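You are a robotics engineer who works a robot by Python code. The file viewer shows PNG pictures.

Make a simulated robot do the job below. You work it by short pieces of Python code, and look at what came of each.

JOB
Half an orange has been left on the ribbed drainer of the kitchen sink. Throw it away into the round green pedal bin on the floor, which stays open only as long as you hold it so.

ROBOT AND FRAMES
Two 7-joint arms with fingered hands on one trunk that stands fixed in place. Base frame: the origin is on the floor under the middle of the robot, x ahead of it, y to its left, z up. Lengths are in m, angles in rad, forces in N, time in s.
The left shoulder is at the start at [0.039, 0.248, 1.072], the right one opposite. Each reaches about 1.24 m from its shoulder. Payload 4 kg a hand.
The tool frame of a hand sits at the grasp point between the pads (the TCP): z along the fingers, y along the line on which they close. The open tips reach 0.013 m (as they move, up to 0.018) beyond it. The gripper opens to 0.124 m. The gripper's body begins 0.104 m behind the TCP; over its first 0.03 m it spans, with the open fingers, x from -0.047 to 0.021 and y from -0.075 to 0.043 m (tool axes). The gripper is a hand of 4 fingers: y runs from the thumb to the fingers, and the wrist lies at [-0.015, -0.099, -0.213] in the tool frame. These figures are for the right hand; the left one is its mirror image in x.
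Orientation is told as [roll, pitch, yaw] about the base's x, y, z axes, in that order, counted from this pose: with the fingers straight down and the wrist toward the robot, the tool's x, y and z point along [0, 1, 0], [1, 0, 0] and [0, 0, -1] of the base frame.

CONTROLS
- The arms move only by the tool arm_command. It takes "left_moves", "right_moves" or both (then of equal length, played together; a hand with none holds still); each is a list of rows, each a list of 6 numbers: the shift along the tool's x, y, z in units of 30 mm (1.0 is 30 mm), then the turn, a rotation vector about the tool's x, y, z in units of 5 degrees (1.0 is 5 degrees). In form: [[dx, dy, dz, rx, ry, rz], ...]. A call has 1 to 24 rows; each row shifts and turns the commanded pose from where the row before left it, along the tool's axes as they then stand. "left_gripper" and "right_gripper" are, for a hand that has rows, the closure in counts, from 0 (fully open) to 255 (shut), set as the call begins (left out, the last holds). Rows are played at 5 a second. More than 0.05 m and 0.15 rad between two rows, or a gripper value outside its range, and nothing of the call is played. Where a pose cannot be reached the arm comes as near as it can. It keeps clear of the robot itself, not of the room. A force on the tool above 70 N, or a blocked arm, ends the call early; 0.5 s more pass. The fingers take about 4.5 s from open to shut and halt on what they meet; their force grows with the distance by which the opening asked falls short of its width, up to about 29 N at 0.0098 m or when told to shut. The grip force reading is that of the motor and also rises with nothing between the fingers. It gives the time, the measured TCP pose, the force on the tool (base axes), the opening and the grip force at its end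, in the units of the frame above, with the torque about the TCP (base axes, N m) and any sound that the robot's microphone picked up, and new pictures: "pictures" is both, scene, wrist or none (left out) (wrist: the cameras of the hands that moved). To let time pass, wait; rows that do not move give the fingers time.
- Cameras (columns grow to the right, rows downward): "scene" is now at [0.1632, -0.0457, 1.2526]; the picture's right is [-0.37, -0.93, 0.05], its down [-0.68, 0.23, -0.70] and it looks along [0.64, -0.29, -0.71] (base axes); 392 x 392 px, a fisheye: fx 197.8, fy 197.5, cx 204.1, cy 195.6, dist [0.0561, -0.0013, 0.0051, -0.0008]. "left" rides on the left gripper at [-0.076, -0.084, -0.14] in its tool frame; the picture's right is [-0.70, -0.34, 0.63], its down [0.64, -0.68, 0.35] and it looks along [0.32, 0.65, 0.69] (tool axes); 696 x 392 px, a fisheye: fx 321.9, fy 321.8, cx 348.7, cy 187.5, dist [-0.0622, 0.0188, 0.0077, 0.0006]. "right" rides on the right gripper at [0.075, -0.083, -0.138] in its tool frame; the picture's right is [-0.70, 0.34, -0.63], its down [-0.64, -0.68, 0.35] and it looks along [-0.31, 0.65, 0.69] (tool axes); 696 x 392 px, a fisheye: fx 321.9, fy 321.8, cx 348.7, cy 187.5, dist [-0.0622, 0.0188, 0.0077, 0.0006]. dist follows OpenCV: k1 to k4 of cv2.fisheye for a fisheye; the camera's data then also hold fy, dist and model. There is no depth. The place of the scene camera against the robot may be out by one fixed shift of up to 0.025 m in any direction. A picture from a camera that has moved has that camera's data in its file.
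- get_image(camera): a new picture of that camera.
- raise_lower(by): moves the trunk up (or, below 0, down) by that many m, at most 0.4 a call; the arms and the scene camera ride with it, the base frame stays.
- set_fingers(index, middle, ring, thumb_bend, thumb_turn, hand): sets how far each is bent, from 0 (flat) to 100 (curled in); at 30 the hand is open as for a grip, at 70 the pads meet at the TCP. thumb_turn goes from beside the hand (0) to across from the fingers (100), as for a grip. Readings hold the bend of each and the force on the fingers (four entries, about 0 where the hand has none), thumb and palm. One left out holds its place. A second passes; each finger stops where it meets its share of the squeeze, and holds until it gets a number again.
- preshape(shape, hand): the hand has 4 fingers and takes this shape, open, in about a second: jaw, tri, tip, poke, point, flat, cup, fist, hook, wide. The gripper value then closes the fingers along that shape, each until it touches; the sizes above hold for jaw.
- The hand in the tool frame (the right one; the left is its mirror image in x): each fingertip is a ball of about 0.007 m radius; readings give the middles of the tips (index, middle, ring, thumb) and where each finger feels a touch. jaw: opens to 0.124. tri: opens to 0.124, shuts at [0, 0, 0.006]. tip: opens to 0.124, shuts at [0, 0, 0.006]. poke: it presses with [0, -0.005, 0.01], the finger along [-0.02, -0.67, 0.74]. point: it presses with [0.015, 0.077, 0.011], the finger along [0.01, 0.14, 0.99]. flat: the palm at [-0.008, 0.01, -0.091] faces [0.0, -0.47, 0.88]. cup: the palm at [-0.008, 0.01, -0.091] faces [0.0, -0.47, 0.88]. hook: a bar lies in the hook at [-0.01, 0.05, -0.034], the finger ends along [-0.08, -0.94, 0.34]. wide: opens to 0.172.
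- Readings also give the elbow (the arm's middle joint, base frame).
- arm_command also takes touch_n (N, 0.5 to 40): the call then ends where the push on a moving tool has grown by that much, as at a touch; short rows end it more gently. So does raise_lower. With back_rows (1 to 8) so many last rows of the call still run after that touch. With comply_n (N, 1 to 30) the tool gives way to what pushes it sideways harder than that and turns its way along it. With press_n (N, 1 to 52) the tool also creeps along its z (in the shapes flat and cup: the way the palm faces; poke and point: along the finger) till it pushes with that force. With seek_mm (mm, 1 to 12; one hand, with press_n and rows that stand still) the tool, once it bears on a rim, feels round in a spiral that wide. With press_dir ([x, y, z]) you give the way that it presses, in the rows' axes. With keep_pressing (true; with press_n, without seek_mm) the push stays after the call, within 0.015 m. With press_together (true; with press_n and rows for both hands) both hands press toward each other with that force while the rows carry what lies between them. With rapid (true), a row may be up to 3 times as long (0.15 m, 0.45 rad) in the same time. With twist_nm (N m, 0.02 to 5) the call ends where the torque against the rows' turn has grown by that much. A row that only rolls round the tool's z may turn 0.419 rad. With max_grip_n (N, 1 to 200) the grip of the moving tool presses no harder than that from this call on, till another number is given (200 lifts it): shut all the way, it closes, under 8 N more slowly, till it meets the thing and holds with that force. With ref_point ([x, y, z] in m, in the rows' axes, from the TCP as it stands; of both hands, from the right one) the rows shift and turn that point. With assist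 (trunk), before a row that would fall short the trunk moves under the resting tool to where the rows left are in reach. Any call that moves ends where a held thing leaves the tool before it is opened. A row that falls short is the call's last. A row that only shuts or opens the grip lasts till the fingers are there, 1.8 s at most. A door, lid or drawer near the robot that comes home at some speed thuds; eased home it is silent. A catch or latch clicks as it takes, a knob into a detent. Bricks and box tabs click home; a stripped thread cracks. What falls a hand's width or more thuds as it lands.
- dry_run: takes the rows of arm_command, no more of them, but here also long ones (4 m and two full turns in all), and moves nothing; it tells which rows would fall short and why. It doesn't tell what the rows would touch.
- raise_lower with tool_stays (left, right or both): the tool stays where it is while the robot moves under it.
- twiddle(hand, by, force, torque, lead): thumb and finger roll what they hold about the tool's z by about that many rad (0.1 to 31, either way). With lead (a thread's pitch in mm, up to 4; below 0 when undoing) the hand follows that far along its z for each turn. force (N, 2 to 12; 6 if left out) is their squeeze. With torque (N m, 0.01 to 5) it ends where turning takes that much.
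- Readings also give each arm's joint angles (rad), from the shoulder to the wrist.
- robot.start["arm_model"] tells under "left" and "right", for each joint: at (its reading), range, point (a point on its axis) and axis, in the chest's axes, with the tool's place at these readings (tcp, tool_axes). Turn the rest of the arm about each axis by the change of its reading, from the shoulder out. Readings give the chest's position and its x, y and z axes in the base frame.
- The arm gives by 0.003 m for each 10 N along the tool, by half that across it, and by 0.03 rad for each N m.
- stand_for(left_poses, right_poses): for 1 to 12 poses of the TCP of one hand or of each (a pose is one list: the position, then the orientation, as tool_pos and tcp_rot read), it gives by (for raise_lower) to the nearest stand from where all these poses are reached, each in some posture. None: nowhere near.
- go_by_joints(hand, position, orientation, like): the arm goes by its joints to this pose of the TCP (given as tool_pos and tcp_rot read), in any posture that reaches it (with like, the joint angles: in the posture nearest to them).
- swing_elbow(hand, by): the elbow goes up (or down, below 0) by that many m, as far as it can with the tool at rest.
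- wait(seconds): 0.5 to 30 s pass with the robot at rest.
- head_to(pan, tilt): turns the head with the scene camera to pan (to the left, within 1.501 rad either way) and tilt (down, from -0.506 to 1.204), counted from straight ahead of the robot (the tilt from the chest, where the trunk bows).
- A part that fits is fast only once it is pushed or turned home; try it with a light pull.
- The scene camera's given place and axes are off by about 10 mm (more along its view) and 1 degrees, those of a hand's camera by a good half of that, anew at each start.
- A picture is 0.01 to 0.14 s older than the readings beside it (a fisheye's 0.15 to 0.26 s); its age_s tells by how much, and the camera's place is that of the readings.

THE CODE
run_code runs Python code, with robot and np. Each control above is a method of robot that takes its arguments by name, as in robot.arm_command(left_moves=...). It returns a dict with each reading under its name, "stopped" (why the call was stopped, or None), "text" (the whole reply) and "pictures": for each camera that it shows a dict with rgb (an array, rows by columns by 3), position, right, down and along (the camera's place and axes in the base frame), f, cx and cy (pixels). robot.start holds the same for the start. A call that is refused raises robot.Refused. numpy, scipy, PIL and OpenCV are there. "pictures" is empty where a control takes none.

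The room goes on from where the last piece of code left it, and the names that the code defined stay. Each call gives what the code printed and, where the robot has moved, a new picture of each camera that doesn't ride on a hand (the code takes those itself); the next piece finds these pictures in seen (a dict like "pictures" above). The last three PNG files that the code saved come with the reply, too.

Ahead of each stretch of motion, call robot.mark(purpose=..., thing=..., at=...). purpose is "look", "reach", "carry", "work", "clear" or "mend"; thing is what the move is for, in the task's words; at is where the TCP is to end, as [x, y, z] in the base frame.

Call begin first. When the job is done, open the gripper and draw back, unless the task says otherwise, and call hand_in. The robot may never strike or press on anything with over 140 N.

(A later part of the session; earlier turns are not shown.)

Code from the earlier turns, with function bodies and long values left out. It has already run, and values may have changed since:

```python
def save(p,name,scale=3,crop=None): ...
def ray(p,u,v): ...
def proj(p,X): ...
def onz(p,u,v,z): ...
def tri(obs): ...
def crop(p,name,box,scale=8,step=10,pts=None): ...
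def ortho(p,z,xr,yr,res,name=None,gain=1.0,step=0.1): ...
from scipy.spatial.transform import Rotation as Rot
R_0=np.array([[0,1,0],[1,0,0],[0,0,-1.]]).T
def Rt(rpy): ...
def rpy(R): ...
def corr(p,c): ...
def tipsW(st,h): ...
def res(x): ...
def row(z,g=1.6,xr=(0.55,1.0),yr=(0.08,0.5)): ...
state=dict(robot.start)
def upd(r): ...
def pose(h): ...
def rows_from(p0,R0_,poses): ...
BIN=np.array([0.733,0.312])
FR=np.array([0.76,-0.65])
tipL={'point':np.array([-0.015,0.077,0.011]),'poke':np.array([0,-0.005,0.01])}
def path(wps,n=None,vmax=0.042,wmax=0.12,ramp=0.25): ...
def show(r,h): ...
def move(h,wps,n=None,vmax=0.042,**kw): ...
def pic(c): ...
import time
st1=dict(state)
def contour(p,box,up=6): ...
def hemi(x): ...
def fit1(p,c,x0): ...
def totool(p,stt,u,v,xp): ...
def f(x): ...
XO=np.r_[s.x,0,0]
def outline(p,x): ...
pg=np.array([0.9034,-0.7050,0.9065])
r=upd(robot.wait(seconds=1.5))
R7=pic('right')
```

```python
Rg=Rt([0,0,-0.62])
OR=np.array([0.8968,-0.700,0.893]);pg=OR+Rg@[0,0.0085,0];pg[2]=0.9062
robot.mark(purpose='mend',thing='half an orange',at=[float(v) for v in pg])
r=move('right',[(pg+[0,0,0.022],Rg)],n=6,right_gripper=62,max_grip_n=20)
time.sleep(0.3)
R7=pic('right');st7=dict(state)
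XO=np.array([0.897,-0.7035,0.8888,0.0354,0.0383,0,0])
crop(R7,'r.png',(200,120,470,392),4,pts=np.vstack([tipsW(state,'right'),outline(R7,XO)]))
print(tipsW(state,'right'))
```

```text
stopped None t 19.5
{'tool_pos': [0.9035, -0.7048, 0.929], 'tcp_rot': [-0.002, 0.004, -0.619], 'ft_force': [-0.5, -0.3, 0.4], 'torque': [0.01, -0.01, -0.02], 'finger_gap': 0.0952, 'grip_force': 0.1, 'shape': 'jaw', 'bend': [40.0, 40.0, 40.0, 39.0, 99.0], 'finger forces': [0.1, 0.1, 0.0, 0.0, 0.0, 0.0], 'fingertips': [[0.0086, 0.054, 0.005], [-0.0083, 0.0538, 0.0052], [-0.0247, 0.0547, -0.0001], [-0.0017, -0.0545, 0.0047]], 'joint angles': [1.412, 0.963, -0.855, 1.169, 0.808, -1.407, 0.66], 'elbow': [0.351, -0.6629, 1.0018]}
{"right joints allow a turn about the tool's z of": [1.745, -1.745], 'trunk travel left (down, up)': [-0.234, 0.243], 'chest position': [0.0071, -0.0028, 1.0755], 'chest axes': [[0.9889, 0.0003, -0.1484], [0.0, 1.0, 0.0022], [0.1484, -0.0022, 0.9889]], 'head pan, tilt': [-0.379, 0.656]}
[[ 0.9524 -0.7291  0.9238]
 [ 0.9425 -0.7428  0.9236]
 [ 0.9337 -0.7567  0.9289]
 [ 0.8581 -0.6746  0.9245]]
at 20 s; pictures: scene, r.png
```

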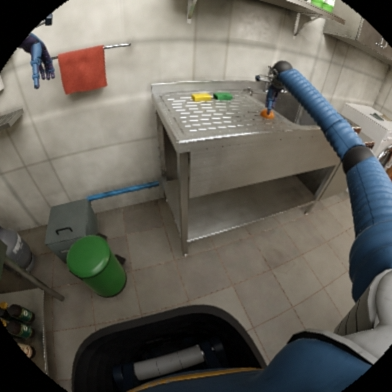

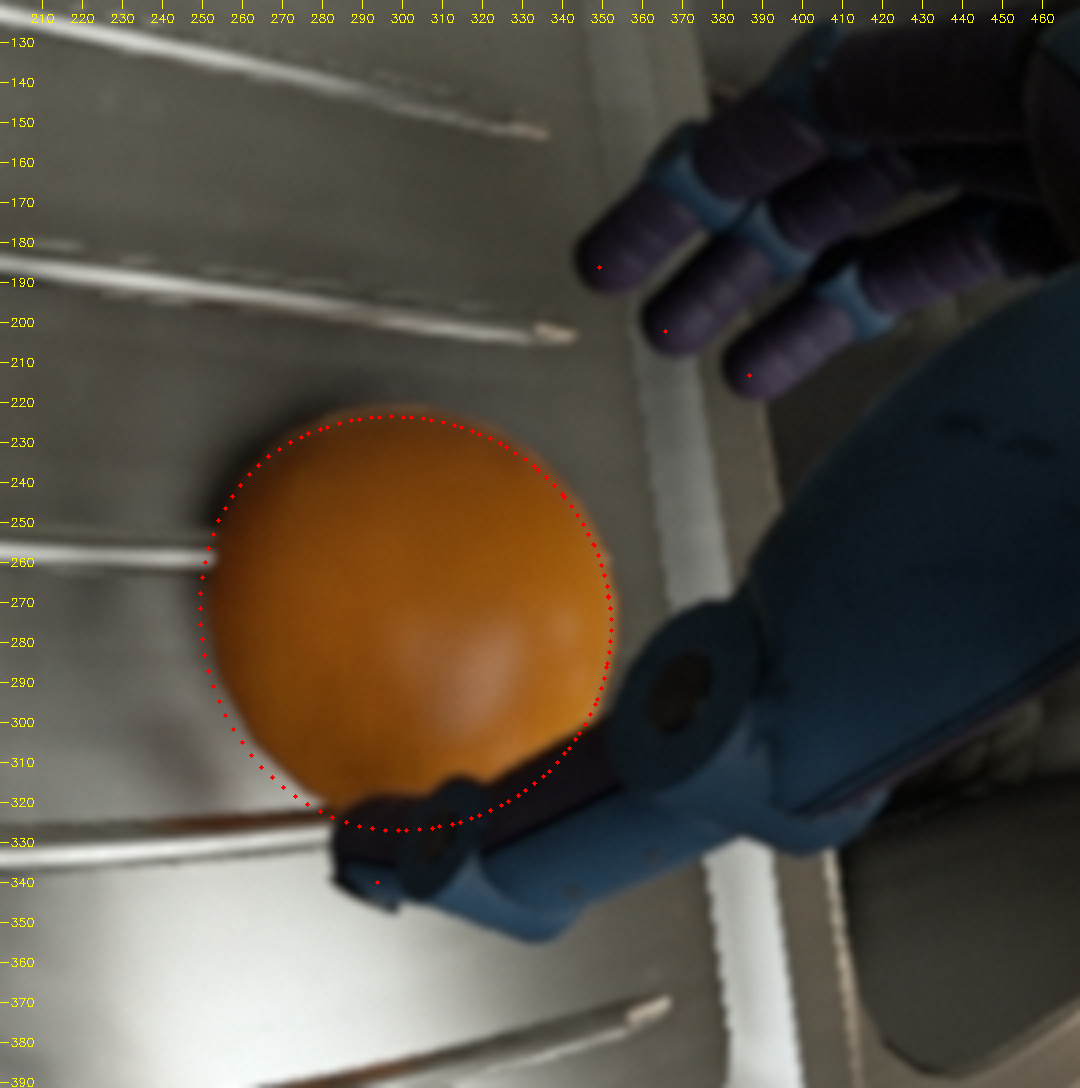

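```python
pg=np.array([0.9043,-0.7056,0.9062])
robot.mark(purpose='mend',thing='half an orange',at=[float(v) for v in pg])
r=move('right',[(pg,Rg)],n=4,touch_n=3)
if r['right_tool_pos'][2]<0.909:
    r=upd(robot.set_fingers(index=68,middle=68,hand='right'));show(r,'right')
    r=upd(robot.wait(seconds=1.2));show(r,'right')
R8=pic('right');st8=dict(state)
crop(R8,'r.png',(200,120,470,392),4,pts=np.vstack([tipsW(state,'right'),outline(R8,XO)]))
```

```text
stopped stopped in row 4 (right hand): the force on the tool changed by as much as was asked; the commanded pose now lies on the row's line, as far along as the tool got t 21.3
{'tool_pos': [0.9052, -0.7065, 0.9076], 'tcp_rot': [0.0, -0.005, -0.62], 'ft_force': [-0.7, -0.3, 0.0], 'torque': [0.0, -0.01, 0.01], 'finger_gap': 0.0954, 'grip_force': 0.0, 'shape': 'jaw', 'bend': [40.0, 40.0, 40.0, 39.0, 99.0], 'finger forces': [0.0, 0.1, 0.0, 0.1, 0.0, 0.1], 'fingertips': [[0.0086, 0.054, 0.005], [-0.0083, 0.0538, 0.0052], [-0.0247, 0.0547, -0.0001], [-0.0017, -0.0545, 0.0047]], 'joint angles': [1.377, 0.97, -0.85, 1.178, 0.801, -1.375, 0.674], 'elbow': [0.3479, -0.663, 0.9922]}
{"right joints allow a turn about the tool's z of": [1.745, -1.745], 'trunk travel left (down, up)': [-0.234, 0.243], 'chest position': [0.0071, -0.0027, 1.0754], 'chest axes': [[0.9889, 0.0003, -0.1484], [0.0, 1.0, 0.0022], [0.1484, -0.0022, 0.9889]], 'head pan, tilt': [-0.379, 0.656], 'stopped in row 4 (right hand)': "the force on the tool changed by as much as was asked; the commanded pose now lies on the row's line, as far along as the tool got"}
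stopped None t 22.5
{'tool_pos': [0.9051, -0.7065, 0.9117], 'tcp_rot': [0.001, -0.016, -0.619], 'ft_force': [2.8, -1.1, 6.6], 'mean force': [0.65, -1.07, 3.54], 'torque': [-0.22, -0.21, 0.03], 'finger_gap': 0.0669, 'grip_force': 4.1, 'shape': 'fingers', 'bend': [56.0, 48.0, 40.0, 42.0, 99.0], 'finger forces': [0.8, 6.8, 0.0, 0.0, 0.4, 0.0], 'fingertips': [[0.0105, 0.0264, 0.0075], [-0.0056, 0.0391, 0.0103], [-0.0247, 0.0547, -0.0001], [-0.0002, -0.0556, 0.004]], 'touch': [[0.0093, 0.0208, 0.009], [-0.0118, 0.0374, 0.0178], None, [0.0013, -0.0422, -0.0009]], 'joint angles': [1.381, 0.97, -0.85, 1.182, 0.796, -1.37, 0.675], 'elbow': [0.3458, -0.6597, 0.99]}
{'trunk travel left (down, up)': [-0.234, 0.243], 'chest position': [0.0066, -0.0023, 1.0755], 'chest axes': [[0.989, 0.0003, -0.1478], [0.0, 1.0, 0.0017], [0.1478, -0.0017, 0.989]], 'head pan, tilt': [-0.379, 0.656]}
stopped None t 23.7
{'tool_pos': [0.905, -0.7064, 0.9115], 'tcp_rot': [-0.001, -0.015, -0.619], 'ft_force': [2.1, -2.0, 6.0], 'mean force': [2.03, -1.47, 6.5], 'torque': [-0.22, -0.18, 0.01], 'finger_gap': 0.0644, 'grip_force': 5.4, 'shape': 'fingers', 'bend': [59.0, 49.0, 40.0, 42.0, 99.0], 'finger forces': [3.0, 5.8, 0.0, 0.1, 2.3, 0.0], 'fingertips': [[0.0102, 0.0203, 0.0075], [-0.006, 0.0368, 0.0083], [-0.0247, 0.0547, -0.0001], [0.0002, -0.0566, 0.0026]], 'touch': [[0.0084, 0.0169, 0.0093], [-0.0099, 0.0358, 0.0171], None, [0.0008, -0.0442, -0.0032]], 'joint angles': [1.379, 0.97, -0.85, 1.182, 0.796, -1.37, 0.675], 'elbow': [0.3458, -0.6597, 0.99]}
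{'trunk travel left (down, up)': [-0.234, 0.243], 'chest position': [0.0066, -0.0023, 1.0755], 'chest axes': [[0.989, 0.0003, -0.1479], [0.0, 1.0, 0.0018], [0.1479, -0.0018, 0.989]], 'head pan, tilt': [-0.379, 0.656]}
at 24 s; pictures: scene, r.png
```

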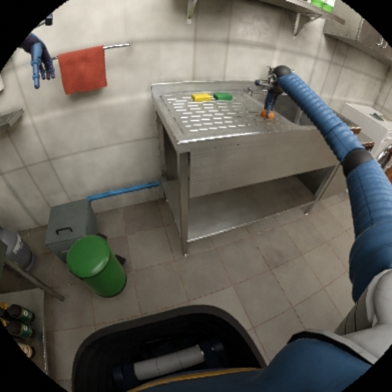

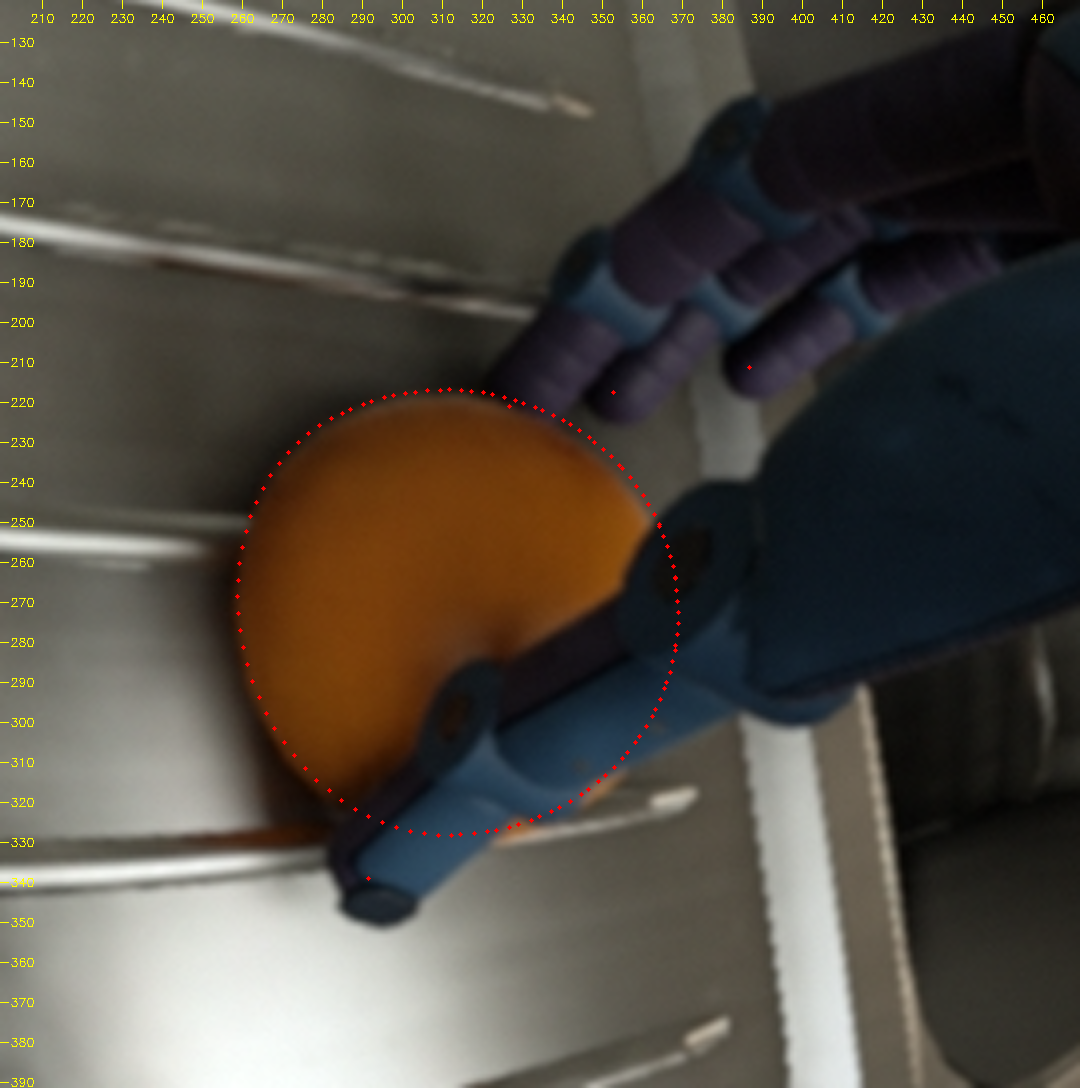

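```python
robot.mark(purpose='mend',thing='half an orange',at=[0.9065,-0.7075,0.9075])
r=upd(robot.arm_command(right_moves=[[0]*6]*5+[[0,0.035,0,0,0,0]]*2+[[0]*6]*2,right_gripper=25));show(r,'right')
time.sleep(0.3)
R9=pic('right');st9=dict(state)
crop(R9,'r.png',(200,120,470,392),4,pts=np.vstack([tipsW(state,'right'),outline(R9,XO)]))
print(tipsW(state,'right'))
```

```text
stopped None t 27.3
{'tool_pos': [0.9048, -0.7068, 0.9076], 'tcp_rot': [0.0, -0.005, -0.619], 'ft_force': [0.3, -0.6, -0.6], 'mean force': [-0.3, 0.65, -0.09], 'torque': [-0.01, 0.02, -0.01], 'finger_gap': 0.1004, 'grip_force': 0.1, 'shape': 'jaw', 'bend': [34.0, 34.0, 33.0, 32.0, 98.0], 'finger forces': [0.1, 0.1, 0.0, 0.0, 0.0, 0.0], 'fingertips': [[0.0081, 0.0637, 0.0045], [-0.0085, 0.0631, 0.0056], [-0.0248, 0.064, 0.0], [0.0012, -0.0637, 0.0032]], 'joint angles': [1.381, 0.967, -0.85, 1.169, 0.801, -1.374, 0.67], 'elbow': [0.3454, -0.6583, 0.9933]}
{"right joints allow a turn about the tool's z of": [1.745, -1.745], 'trunk travel left (down, up)': [-0.234, 0.243], 'chest position': [0.0071, -0.0028, 1.0755], 'chest axes': [[0.9889, 0.0003, -0.1484], [0.0, 1.0, 0.0022], [0.1484, -0.0022, 0.9889]], 'head pan, tilt': [-0.379, 0.656]}
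[[ 0.9614 -0.7372  0.9034]
 [ 0.9513 -0.7504  0.9023]
 [ 0.9425 -0.7641  0.9079]
 [ 0.8536 -0.6689  0.9041]]
at 28 s; pictures: scene, r.png
```

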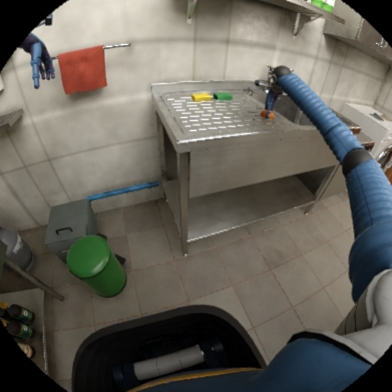

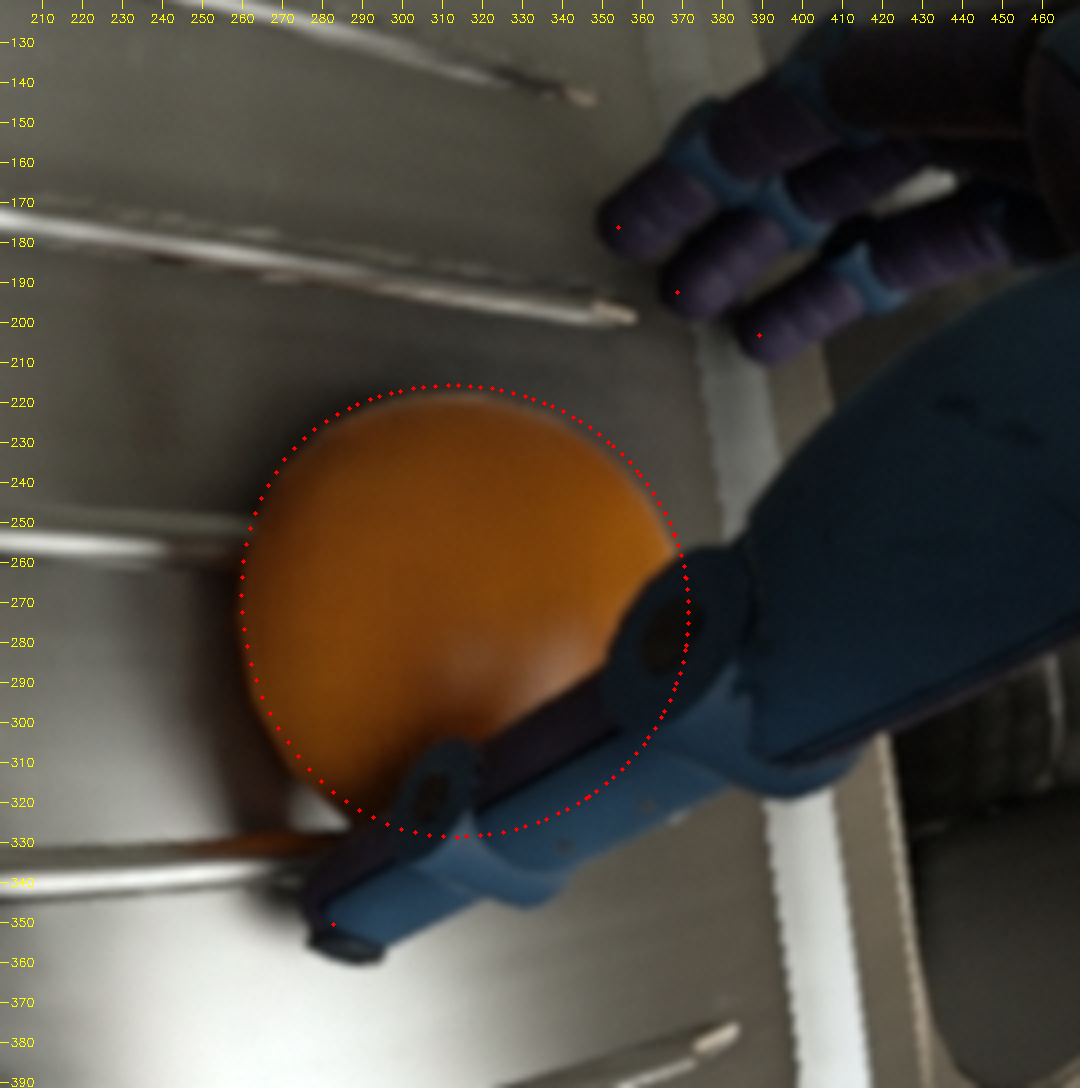

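```python
robot.mark(purpose='mend',thing='half an orange',at=[0.9056,-0.7074,0.9076])
r=upd(robot.arm_command(right_moves=[[0,0.03,0,0,0,0]]+[[0]*6]*14,right_gripper=255,max_grip_n=14));show(r,'right')
time.sleep(0.3)
R9=pic('right');st9=dict(state)
crop(R9,'r.png',(200,120,470,392),4,pts=np.vstack([tipsW(state,'right'),outline(R9,XO)]))
print(tipsW(state,'right'))
```

```text
stopped None t 34.1
{'tool_pos': [0.9068, -0.7077, 0.9093], 'tcp_rot': [0.0, -0.003, -0.619], 'ft_force': [0.6, -0.8, 2.5], 'mean force': [-0.14, -0.24, 2.6], 'torque': [0.09, 0.09, 0.0], 'finger_gap': 0.0596, 'grip_force': 14.0, 'shape': 'jaw', 'bend': [61.0, 59.0, 64.0, 42.0, 99.0], 'finger forces': [6.1, 4.4, 0.0, 0.1, 11.2, 0.0], 'fingertips': [[0.0084, 0.0207, 0.0047], [-0.0097, 0.023, 0.0047], [-0.0247, 0.0179, 0.0002], [-0.0003, -0.0537, 0.005]], 'touch': [[0.0071, 0.0169, 0.0054], [-0.0087, 0.0186, 0.0061], None, [0.0013, -0.0427, -0.002]], 'joint angles': [1.384, 0.963, -0.85, 1.162, 0.803, -1.375, 0.665], 'elbow': [0.3489, -0.6588, 0.9906]}
{"right joints allow a turn about the tool's z of": [1.745, -1.571], 'trunk travel left (down, up)': [-0.234, 0.243], 'chest position': [0.0069, -0.0026, 1.0755], 'chest axes': [[0.989, 0.0003, -0.1482], [0.0, 1.0, 0.0021], [0.1482, -0.002, 0.989]], 'head pan, tilt': [-0.379, 0.656]}
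[[ 0.9285 -0.7129  0.9047]
 [ 0.9199 -0.729   0.9047]
 [ 0.907  -0.7382  0.9092]
 [ 0.8629 -0.6768  0.9041]]
at 34 s; pictures: scene, r.png
```

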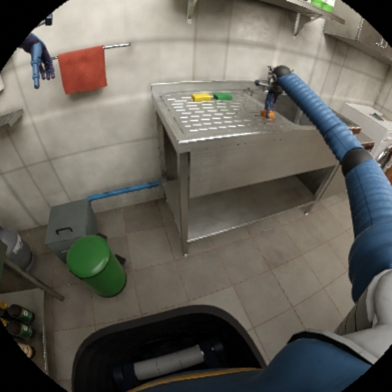

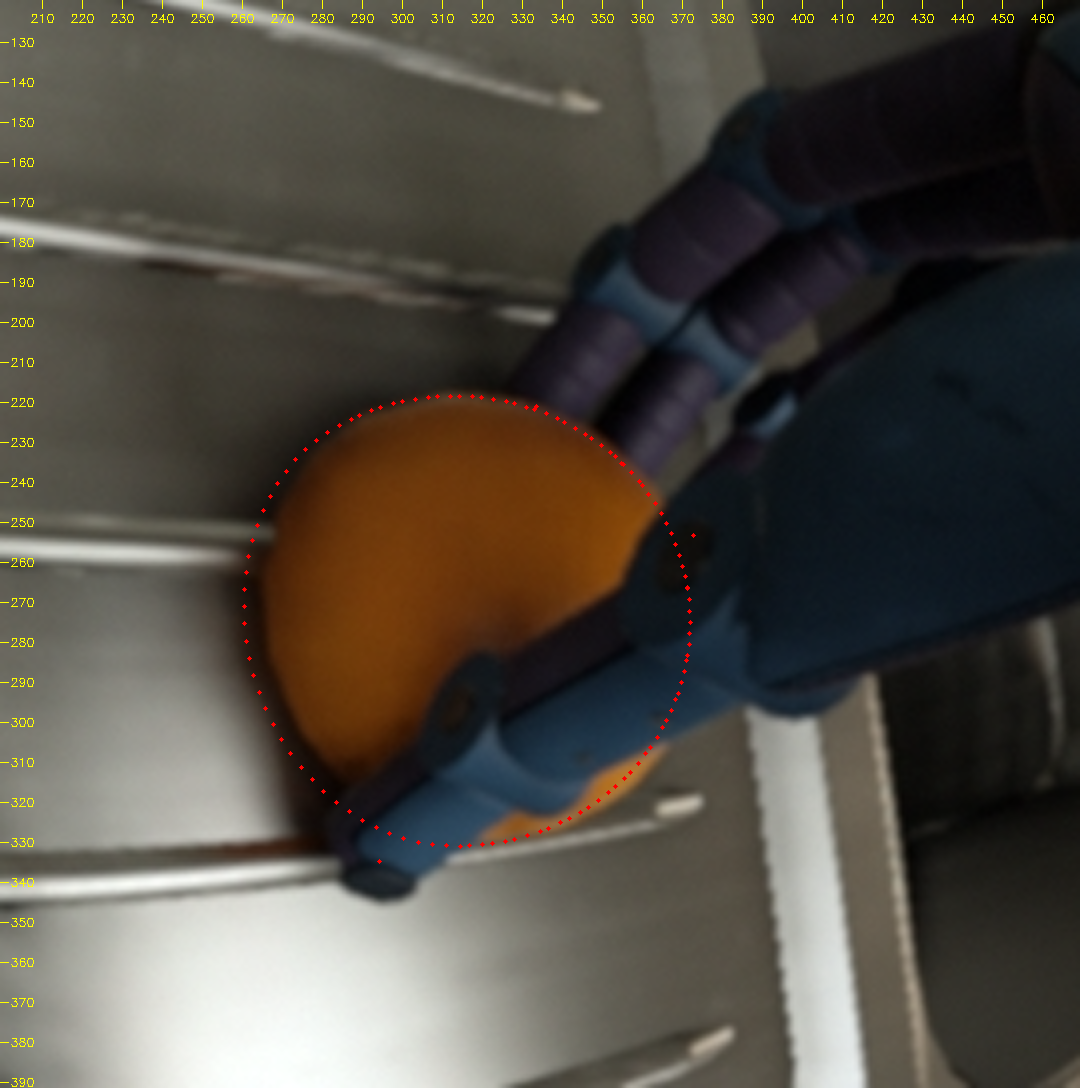

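```python
robot.mark(purpose='carry',thing='half an orange',at=[0.906,-0.7075,0.92])
r=upd(robot.arm_command(right_moves=[[0,0,-0.1,0,0,0]]*4+[[0]*6]*3));show(r,'right')
R10=pic('right');S10=pic('scene')
crop(R10,'r.png',(200,120,470,392),4,pts=np.vstack([tipsW(state,'right'),outline(R10,XO)]))
```

```text
stopped None t 35.6
{'tool_pos': [0.9077, -0.7064, 0.9188], 'tcp_rot': [0.0, -0.007, -0.619], 'ft_force': [0.4, 0.7, -1.0], 'mean force': [-0.34, -0.28, -1.02], 'torque': [-0.01, 0.03, 0.0], 'finger_gap': 0.0594, 'grip_force': 14.4, 'shape': 'jaw', 'bend': [61.0, 59.0, 64.0, 42.0, 99.0], 'finger forces': [6.1, 3.9, 0.0, 0.1, 10.2, 0.1], 'fingertips': [[0.0082, 0.0211, 0.0042], [-0.0097, 0.023, 0.0047], [-0.0257, 0.0171, 0.0001], [0.0013, -0.0529, 0.0053]], 'touch': [[0.0066, 0.0166, 0.0061], [-0.0084, 0.0186, 0.0056], None, [0.0011, -0.042, -0.0008]], 'joint angles': [1.395, 0.962, -0.846, 1.164, 0.799, -1.386, 0.661], 'elbow': [0.3496, -0.6596, 0.9979]}
{"right joints allow a turn about the tool's z of": [1.745, -1.571], 'trunk travel left (down, up)': [-0.234, 0.243], 'chest position': [0.0072, -0.0028, 1.0754], 'chest axes': [[0.9889, 0.0003, -0.1485], [0.0, 1.0, 0.0023], [0.1485, -0.0022, 0.9889]], 'head pan, tilt': [-0.379, 0.656]}
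at 36 s; pictures: scene, r.png
```

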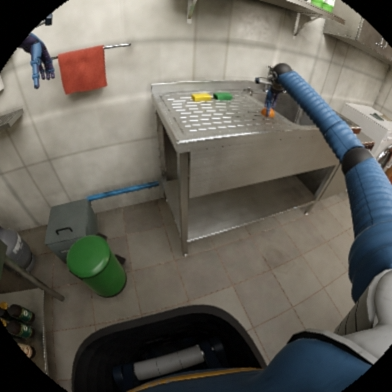

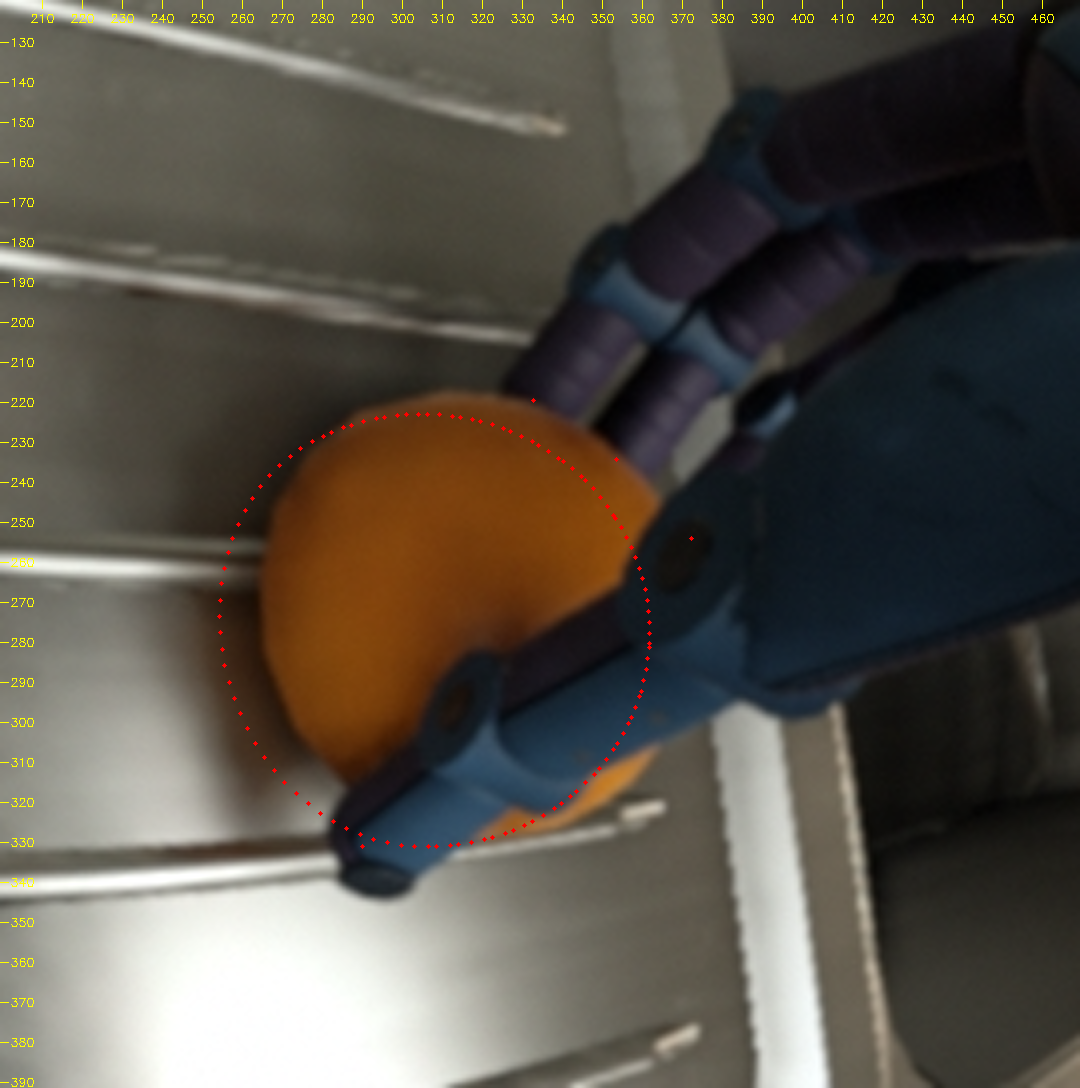

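```python
AM=robot.start['arm_model']
def fk(h,q,dz=0,stt=None):
    stt=stt or state
    m=AM[h];R=np.eye(3);t=np.zeros(3);pts=[]
    for i in range(7):
        p=np.array(m['point'][i]);a=np.array(m['axis'][i]);a=a/np.linalg.norm(a)
        pts.append(R@p+t)
        Ri=Rot.from_rotvec(a*(q[i]-m['at'][i])).as_matrix()
        t=t+R@(p-Ri@p);R=R@Ri
    C=np.array(stt['chest axes']).T;c=np.array(stt['chest position'])+[0,0,dz]
    return C@(R@m['tcp']+t)+c, C@R@np.array(m['tool_axes']).T, np.array(pts)@C.T+c
for h in('left','right'):
    p,R,pts=fk(h,state[h+'_joint angles']);print(p,rpy(R),pts[3],state[h+'_elbow'],(pts[5:]-p)@R)
def ik(h,q,p,R,dz=0,it=30):
    q=np.array(q,float);lo,hi=np.array(AM[h]['range']).T
    def e(q):
        a,B,_=fk(h,q,dz);return np.r_[p-a,0.3*Rot.from_matrix(R@B.T).as_rotvec()]
    for _ in range(it):
        e0=e(q)
        if np.linalg.norm(e0)<2e-4:break
        J=np.stack([(e0-e(q+1e-5*np.eye(7)[i]))/1e-5 for i in range(7)],1)
        d=J.T@np.linalg.solve(J@J.T+1e-4*np.eye(6),e0);d*=min(1,0.3/abs(d).max())
        q=np.clip(q+d,lo+.01,hi-.01)
    return q,np.linalg.norm(e(q))
q=robot.start['right_joint angles']
for p,R in path([(np.array(robot.start['right_tool_pos']),R_0),(np.array([0.797,-0.635,1.0]),Rt([0,0,-0.45]))]): q,er=ik('right',q,p,R)
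print('pred',q,'real',st1['right_joint angles'])
TAN=np.array([0.65,0.76]);HG=np.r_[BIN-0.125*FR,0.35]
def lidpts(a):
    tt=np.linspace(0,2*np.pi,40);P=np.concatenate([np.c_[BIN[0]+r_*np.cos(tt),BIN[1]+r_*np.sin(tt),np.full(40,z_)] for r_,z_ in((0.125,0.352),(0.11,0.37),(0.06,0.38))]+[[np.r_[BIN+0.145*FR+s*TAN,0.353] for s in(-.035,0,.035)]])
    return HG+Rot.from_rotvec(-a*np.r_[TAN,0]).apply(P-HG)
LID=np.concatenate([lidpts(a) for a in np.linspace(0,1.55,14)]);print(lidpts(1.5)[-2])
def spheres(h,q,dz=0):
    p,R,pts=fk(h,q,dz);s=-1 if h=='right' else 1
    S=[(pts[2]+(pts[3]-pts[2])*t,0.06) for t in np.linspace(0,1,8)]+[(pts[3]+(pts[5]-pts[3])*t,0.05) for t in np.linspace(0,1,12)]+[(pts[6],0.05)]
    for c,r_ in[((.015,.025,-.04),.025),((.015,.025,-.075),.028),((.015,0,-.04),.025),((.012,-.01,-.11),.04),((.015,-.045,-.14),.055),((-.076,-.084,-.14),.03)]:
        S.append((p+R@(np.array(c)*[s,1,1]),r_))
    return np.array([a for a,b in S]),np.array([b for a,b in S])
def boxd(P,lo,hi): return np.linalg.norm(np.maximum(np.maximum(np.array(lo)-P,P-np.array(hi)),0),axis=1)
def clear(h,q,dz=0):
    P,r_=spheres(h,q,dz)
    b=np.hypot(np.maximum(np.linalg.norm(P[:,:2]-BIN,axis=1)-0.122,0),np.maximum(P[:,2]-0.375,0))-r_
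    l=np.linalg.norm(P[:,None]-LID,axis=2).min(1)-r_
    return dict(binarm=round(b[:21].min(),3),binhand=round(b[21:].min(),3),lid=round(l.min(),3),sink=round((boxd(P,[0.73,-1.5,0],[1.35,-0.2,0.9])-r_).min(),3))
TIP=tipL['point']
for yaw,tilt in((75,-5),(80,-8),(70,0)):
    RP=Rt([0,-np.radians(tilt),np.radians(yaw)]);tp=np.r_[BIN+0.157*FR-0.012*TAN,0.03]
    q=state['left_joint angles'];hov=tp+[0.01,-0.05,0.33]-RP@TIP
    for p,R in path([pose('left'),(hov,RP)]): q,er=ik('left',q,p,R)
    print(yaw,'hover',q,er,fk('left',q)[2][3],clear('left',q))
    for p,R in path([(hov-[0,0,0.234],RP),(tp-[0,0,0.02]-RP@TIP,RP)]): q,er=ik('left',q,p,R,-0.234)
    print('   press',q,er,fk('left',q,-0.234)[2][3],clear('left',q,-0.234))
```

```text
[0.8126 0.1952 1.169 ] [ 0.0003 -0.0036  0.0008] [0.5004 0.4928 1.0553] [0.5001, 0.4943, 1.0563] [[ 0.015  -0.099  -0.2132]
 [ 0.015  -0.066  -0.1693]]
[ 0.9027 -0.7072  0.9276] [ 0.0032 -0.0108 -0.6196] [ 0.3523 -0.6601  0.9937] [0.3496, -0.6596, 0.9979] [[-0.015  -0.0991 -0.2132]
 [-0.015  -0.066  -0.1693]]
pred [ 1.2548  1.0823 -0.6197  1.5585  0.8941 -1.5908  0.6368] real [1.37, 1.143, -0.789, 1.571, 0.97, -1.539, 0.689]
[0.6502 0.3828 0.6196]
75 hover [ 0.9076  0.1485 -1.0461  0.9965  0.2238 -1.6461  2.0403] 2.6069917948232895e-05 [0.4133 0.2927 0.7098] {'binarm': np.float64(0.189), 'binhand': np.float64(0.076), 'lid': np.float64(0.059), 'sink': np.float64(0.158)}
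   press [ 0.8681  0.109  -1.0665  0.7317  0.1994 -1.3908  2.0409] 2.5089314115899258e-06 [0.3992 0.2718 0.4599] {'binarm': np.float64(0.028), 'binhand': np.float64(0.013), 'lid': np.float64(0.028), 'sink': np.float64(0.208)}
80 hover [ 0.915   0.1352 -1.0046  0.9648  0.2638 -1.653   2.0827] 2.742535790028457e-05 [0.4172 0.2866 0.7131] {'binarm': np.float64(0.192), 'binhand': np.float64(0.079), 'lid': np.float64(0.059), 'sink': np.float64(0.165)}
   press [ 0.8807  0.094  -1.0231  0.6932  0.2421 -1.3938  2.0683] 3.108635711983503e-06 [0.4051 0.2648 0.4652] {'binarm': np.float64(0.021), 'binhand': np.float64(0.013), 'lid': np.float64(0.021), 'sink': np.float64(0.215)}
70 hover [ 0.9002  0.1544 -1.101   1.0176  0.154  -1.643   2.0118] 2.59999530793584e-05 [0.4092 0.2949 0.7059] {'binarm': np.float64(0.185), 'binhand': np.float64(0.073), 'lid': np.float64(0.06), 'sink': np.float64(0.146)}
   press [ 0.8569  0.1127 -1.1236  0.7514  0.1265 -1.3896  2.0347] 2.3006803303361343e-06 [0.3935 0.2728 0.4547] {'binarm': np.float64(0.041), 'binhand': np.float64(0.013), 'lid': np.float64(0.043), 'sink': np.float64(0.196)}
at 36 s; pictures: none, as the robot has not moved
```

```python
def fl(d): return {k:float(v) for k,v in d.items()}
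RP=Rt([0,np.radians(4),np.radians(76)]);tp=np.r_[BIN+0.157*FR-0.012*TAN,0.03]
pp=tp-[0,0,0.02]-RP@TIP
qp=np.array([0.8681,0.109,-1.0665,0.7317,0.1994,-1.3908,2.0409]);QS={}
for j3 in np.arange(-1.0,0.7,0.2):
    for _ in range(8):
        qp[2]=j3;qp,er=ik('left',qp,pp,RP,-0.234)
    QS[round(j3,1)]=qp.copy();print(qp,round(er,4),fk('left',qp,-0.234)[2][3],fl(clear('left',qp,-0.234)))
hov=tp+[0.012,-0.04,0.36]-RP@TIP
for key in(-0.4,-0.2):
    q=QS[key]
    for p,R in path([(pp,RP),(hov-[0,0,0.234],RP)]): q,er=ik('left',q,p,R,-0.234)
    print('hover',q,fk('left',q)[2][3]);qh=q
    for t in np.linspace(0,1,9):
        qq=np.array(state['left_joint angles'])*(1-t)+t*q;print('  ',fk('left',qq)[0],fl(clear('left',qq)))
print(hov,robot.stand_for(left_poses=[list(map(float,np.r_[pp,rpy(RP)]))])['text'])
```

```text
[ 0.8534  0.081  -1.0004  0.7043  0.1256 -1.3998  2.0335] 0.0 [0.3954 0.2585 0.4557] {'binarm': 0.035, 'binhand': 0.015, 'lid': 0.036, 'sink': 0.203}
[ 0.7994  0.0383 -0.8011  0.7043 -0.0557 -1.4024  1.9582] 0.0 [0.3787 0.2408 0.4407] {'binarm': 0.044, 'binhand': 0.015, 'lid': 0.048, 'sink': 0.203}
[ 0.7543 -0.0151 -0.6012  0.7043 -0.2398 -1.3913  1.8823] 0.0 [0.3637 0.2186 0.4294] {'binarm': 0.053, 'binhand': 0.015, 'lid': 0.058, 'sink': 0.203}
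[ 0.7204 -0.077  -0.4013  0.7043 -0.4252 -1.3664  1.8087] 0.0 [0.3514 0.1929 0.4225] {'binarm': 0.06, 'binhand': 0.015, 'lid': 0.069, 'sink': 0.203}
[ 0.6992 -0.1448 -0.2013  0.7042 -0.6103 -1.3284  1.7404] 0.0 [0.3423 0.1649 0.4204] {'binarm': 0.064, 'binhand': 0.015, 'lid': 0.079, 'sink': 0.203}
[ 0.692  -0.215  -0.0012  0.7042 -0.7936 -1.2791  1.68  ] 0.0 [0.3371 0.1361 0.4233] {'binarm': 0.064, 'binhand': 0.015, 'lid': 0.087, 'sink': 0.203}
[ 0.6991 -0.2842  0.199   0.7042 -0.9741 -1.2209  1.6297] 0.0 [0.3358 0.1082 0.4308] {'binarm': 0.064, 'binhand': 0.015, 'lid': 0.092, 'sink': 0.203}
[ 0.7201 -0.349   0.3991  0.7041 -1.1513 -1.1568  1.5913] 0.0 [0.3383 0.0826 0.4424] {'binarm': 0.064, 'binhand': 0.015, 'lid': 0.097, 'sink': 0.203}
[ 0.7453 -0.3914  0.554   0.7041 -1.2865 -1.105   1.5702] 0.0034 [0.3429 0.0665 0.453 ] {'binarm': 0.061, 'binhand': 0.012, 'lid': 0.098, 'sink': 0.206}
hover [ 0.6987 -0.0805 -0.4042  1.0535 -0.4268 -1.6715  1.6801] [0.3422 0.1909 0.65  ]
   [0.8126 0.1952 1.169 ] {'binarm': 0.642, 'binhand': 0.809, 'lid': 0.408, 'sink': 0.489}
   [0.8644 0.1781 1.1005] {'binarm': 0.581, 'binhand': 0.741, 'lid': 0.345, 'sink': 0.429}
   [0.9062 0.1637 1.0203] {'binarm': 0.521, 'binhand': 0.664, 'lid': 0.283, 'sink': 0.365}
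   [0.9355 0.1514 0.9294] {'binarm': 0.463, 'binhand': 0.578, 'lid': 0.227, 'sink': 0.3}
   [0.9496 0.1406 0.8296] {'binarm': 0.41, 'binhand': 0.483, 'lid': 0.184, 'sink': 0.245}
   [0.9464 0.1303 0.7238] {'binarm': 0.366, 'binhand': 0.381, 'lid': 0.165, 'sink': 0.219}
   [0.9245 0.1193 0.6153] {'binarm': 0.337, 'binhand': 0.276, 'lid': 0.161, 'sink': 0.206}
   [0.8833 0.1065 0.5081] {'binarm': 0.289, 'binhand': 0.173, 'lid': 0.103, 'sink': 0.19}
   [0.8236 0.0907 0.4063] {'binarm': 0.207, 'binhand': 0.086, 'lid': 0.055, 'sink': 0.163}
hover [ 0.6661 -0.1817 -0.2157  1.0535 -0.6218 -1.6141  1.5805] [0.3265 0.1455 0.6476]
   [0.8126 0.1952 1.169 ] {'binarm': 0.642, 'binhand': 0.809, 'lid': 0.408, 'sink': 0.489}
   [0.8678 0.176  1.1091] {'binarm': 0.578, 'binhand': 0.749, 'lid': 0.342, 'sink': 0.434}
   [0.9135 0.1611 1.0356] {'binarm': 0.515, 'binhand': 0.679, 'lid': 0.277, 'sink': 0.374}
   [0.9465 0.1499 0.9486] {'binarm': 0.455, 'binhand': 0.597, 'lid': 0.22, 'sink': 0.312}
   [0.9635 0.1409 0.8495] {'binarm': 0.402, 'binhand': 0.504, 'lid': 0.181, 'sink': 0.255}
   [0.9612 0.1324 0.7412] {'binarm': 0.36, 'binhand': 0.4, 'lid': 0.17, 'sink': 0.223}
   [0.9375 0.1224 0.6277] {'binarm': 0.336, 'binhand': 0.29, 'lid': 0.176, 'sink': 0.211}
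   [0.8914 0.1091 0.5142] {'binarm': 0.294, 'binhand': 0.179, 'lid': 0.109, 'sink': 0.194}
   [0.8236 0.0907 0.4063] {'binarm': 0.207, 'binhand': 0.086, 'lid': 0.055, 'sink': 0.163}
[0.8236 0.0907 0.4063] by: -0.2
at 36 s; pictures: scene
```

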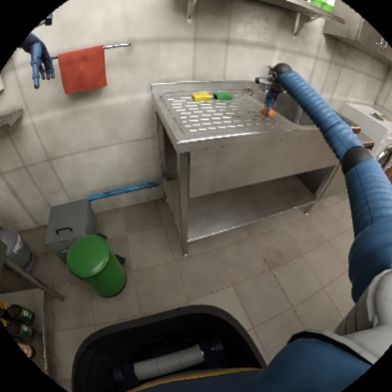

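```python
pc=np.array([0.805,-0.33,0.95])
robot.mark(purpose='carry',thing='half an orange',at=[float(v) for v in pc])
r=move('right',[(np.array([0.897,-0.675,0.938]),Rt([0,0,-0.55])),(pc,Rt([0,0,0.15]))],n=15)
R11=pic('right');crop(R11,'r.png',(200,120,470,392),3)
if r['stopped'] is None and r['right_finger forces'][4]>7:
    robot.mark(purpose='reach',thing='pedal of the green pedal bin',at=[float(v) for v in hov])
    r=upd(robot.preshape(shape='point',hand='left'))
    r=upd(robot.go_by_joints(hand='left',position=[float(v) for v in hov],orientation=[float(v) for v in rpy(RP)],like=[0.685,-0.12,-0.33,1.05,-0.5,-1.65,1.64]));show(r,'both')
    time.sleep(0.3)
    L1=pic('left');stL1=dict(state);save(L1,'l.png',2)
    R11=pic('right');crop(R11,'r.png',(200,120,470,392),3)
```

```text
stopped None t 39.0
{'tool_pos': [0.8058, -0.3306, 0.9509], 'tcp_rot': [0.004, -0.002, 0.143], 'ft_force': [0.1, -0.2, -0.7], 'torque': [0.0, -0.02, 0.0], 'finger_gap': 0.0572, 'grip_force': 13.7, 'shape': 'jaw', 'bend': [60.0, 58.0, 64.0, 43.0, 99.0], 'finger forces': [6.6, 4.9, 0.3, 0.0, 11.8, 0.0], 'fingertips': [[0.0078, 0.0225, 0.0063], [-0.0089, 0.0239, 0.0057], [-0.0253, 0.0175, 0.0009], [-0.0004, -0.053, 0.0031]], 'touch': [[0.0068, 0.0179, 0.0063], [-0.0079, 0.0196, 0.0073], [-0.0221, 0.0124, 0.0016], [0.0001, -0.0394, -0.0056]], 'joint angles': [1.33, 0.901, -0.846, 1.799, 1.049, -1.478, 0.565], 'elbow': [0.3691, -0.6395, 0.9628]}
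{"right joints allow a turn about the tool's z of": [2.618, -3.316], 'trunk travel left (down, up)': [-0.234, 0.243], 'chest position': [0.006, -0.0015, 1.0755], 'chest axes': [[0.989, 0.0002, -0.1477], [0.0, 1.0, 0.0012], [0.1477, -0.0012, 0.989]], 'head pan, tilt': [-0.379, 0.656]}
stopped None t 45.2
{'tool_pos': [0.8236, 0.0898, 0.4065], 'tcp_rot': [0.006, 0.069, 1.324], 'ft_force': [0.2, 0.9, -0.6], 'torque': [0.0, 0.0, -0.03], 'finger_gap': 0.1162, 'grip_force': 0.0, 'shape': 'point', 'bend': [25.0, 100.0, 100.0, 100.0, 90.0], 'finger forces': [0.0, 0.0, 0.1, 0.0, 0.0, 0.1], 'fingertips': [[-0.0134, 0.0773, 0.004], [0.0095, -0.0104, -0.0703], [0.0234, -0.0126, -0.0762], [-0.019, 0.0483, -0.0295]], 'joint angles': [0.738, 0.003, -0.567, 1.075, -0.255, -1.717, 1.766], 'elbow': [0.3584, 0.23, 0.658]}
{'tool_pos': [0.8048, -0.3323, 0.9521], 'tcp_rot': [0.004, -0.002, 0.143], 'ft_force': [-0.2, 0.3, -0.9], 'torque': [0.03, 0.01, -0.02], 'finger_gap': 0.0578, 'grip_force': 13.9, 'shape': 'jaw', 'bend': [60.0, 59.0, 64.0, 43.0, 99.0], 'finger forces': [6.6, 5.9, 0.7, 0.0, 13.7, 0.0], 'fingertips': [[0.0092, 0.0224, 0.0061], [-0.0092, 0.0239, 0.0051], [-0.0254, 0.0163, -0.0001], [-0.001, -0.0535, 0.0027]], 'touch': [[0.0068, 0.0169, 0.0068], [-0.0076, 0.019, 0.0073], [-0.0217, 0.0116, 0.0017], [0.001, -0.0379, -0.0045]], 'joint angles': [1.333, 0.899, -0.846, 1.799, 1.049, -1.484, 0.565], 'elbow': [0.3671, -0.6417, 0.9639]}
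{'trunk travel left (down, up)': [-0.234, 0.243], 'chest position': [0.0061, -0.0034, 1.0759], 'chest axes': [[0.989, 0.0004, -0.1481], [0.0, 1.0, 0.003], [0.1481, -0.0029, 0.989]], 'head pan, tilt': [-0.379, 0.656]}
at 45 s; pictures: scene, l.png, r.png
```

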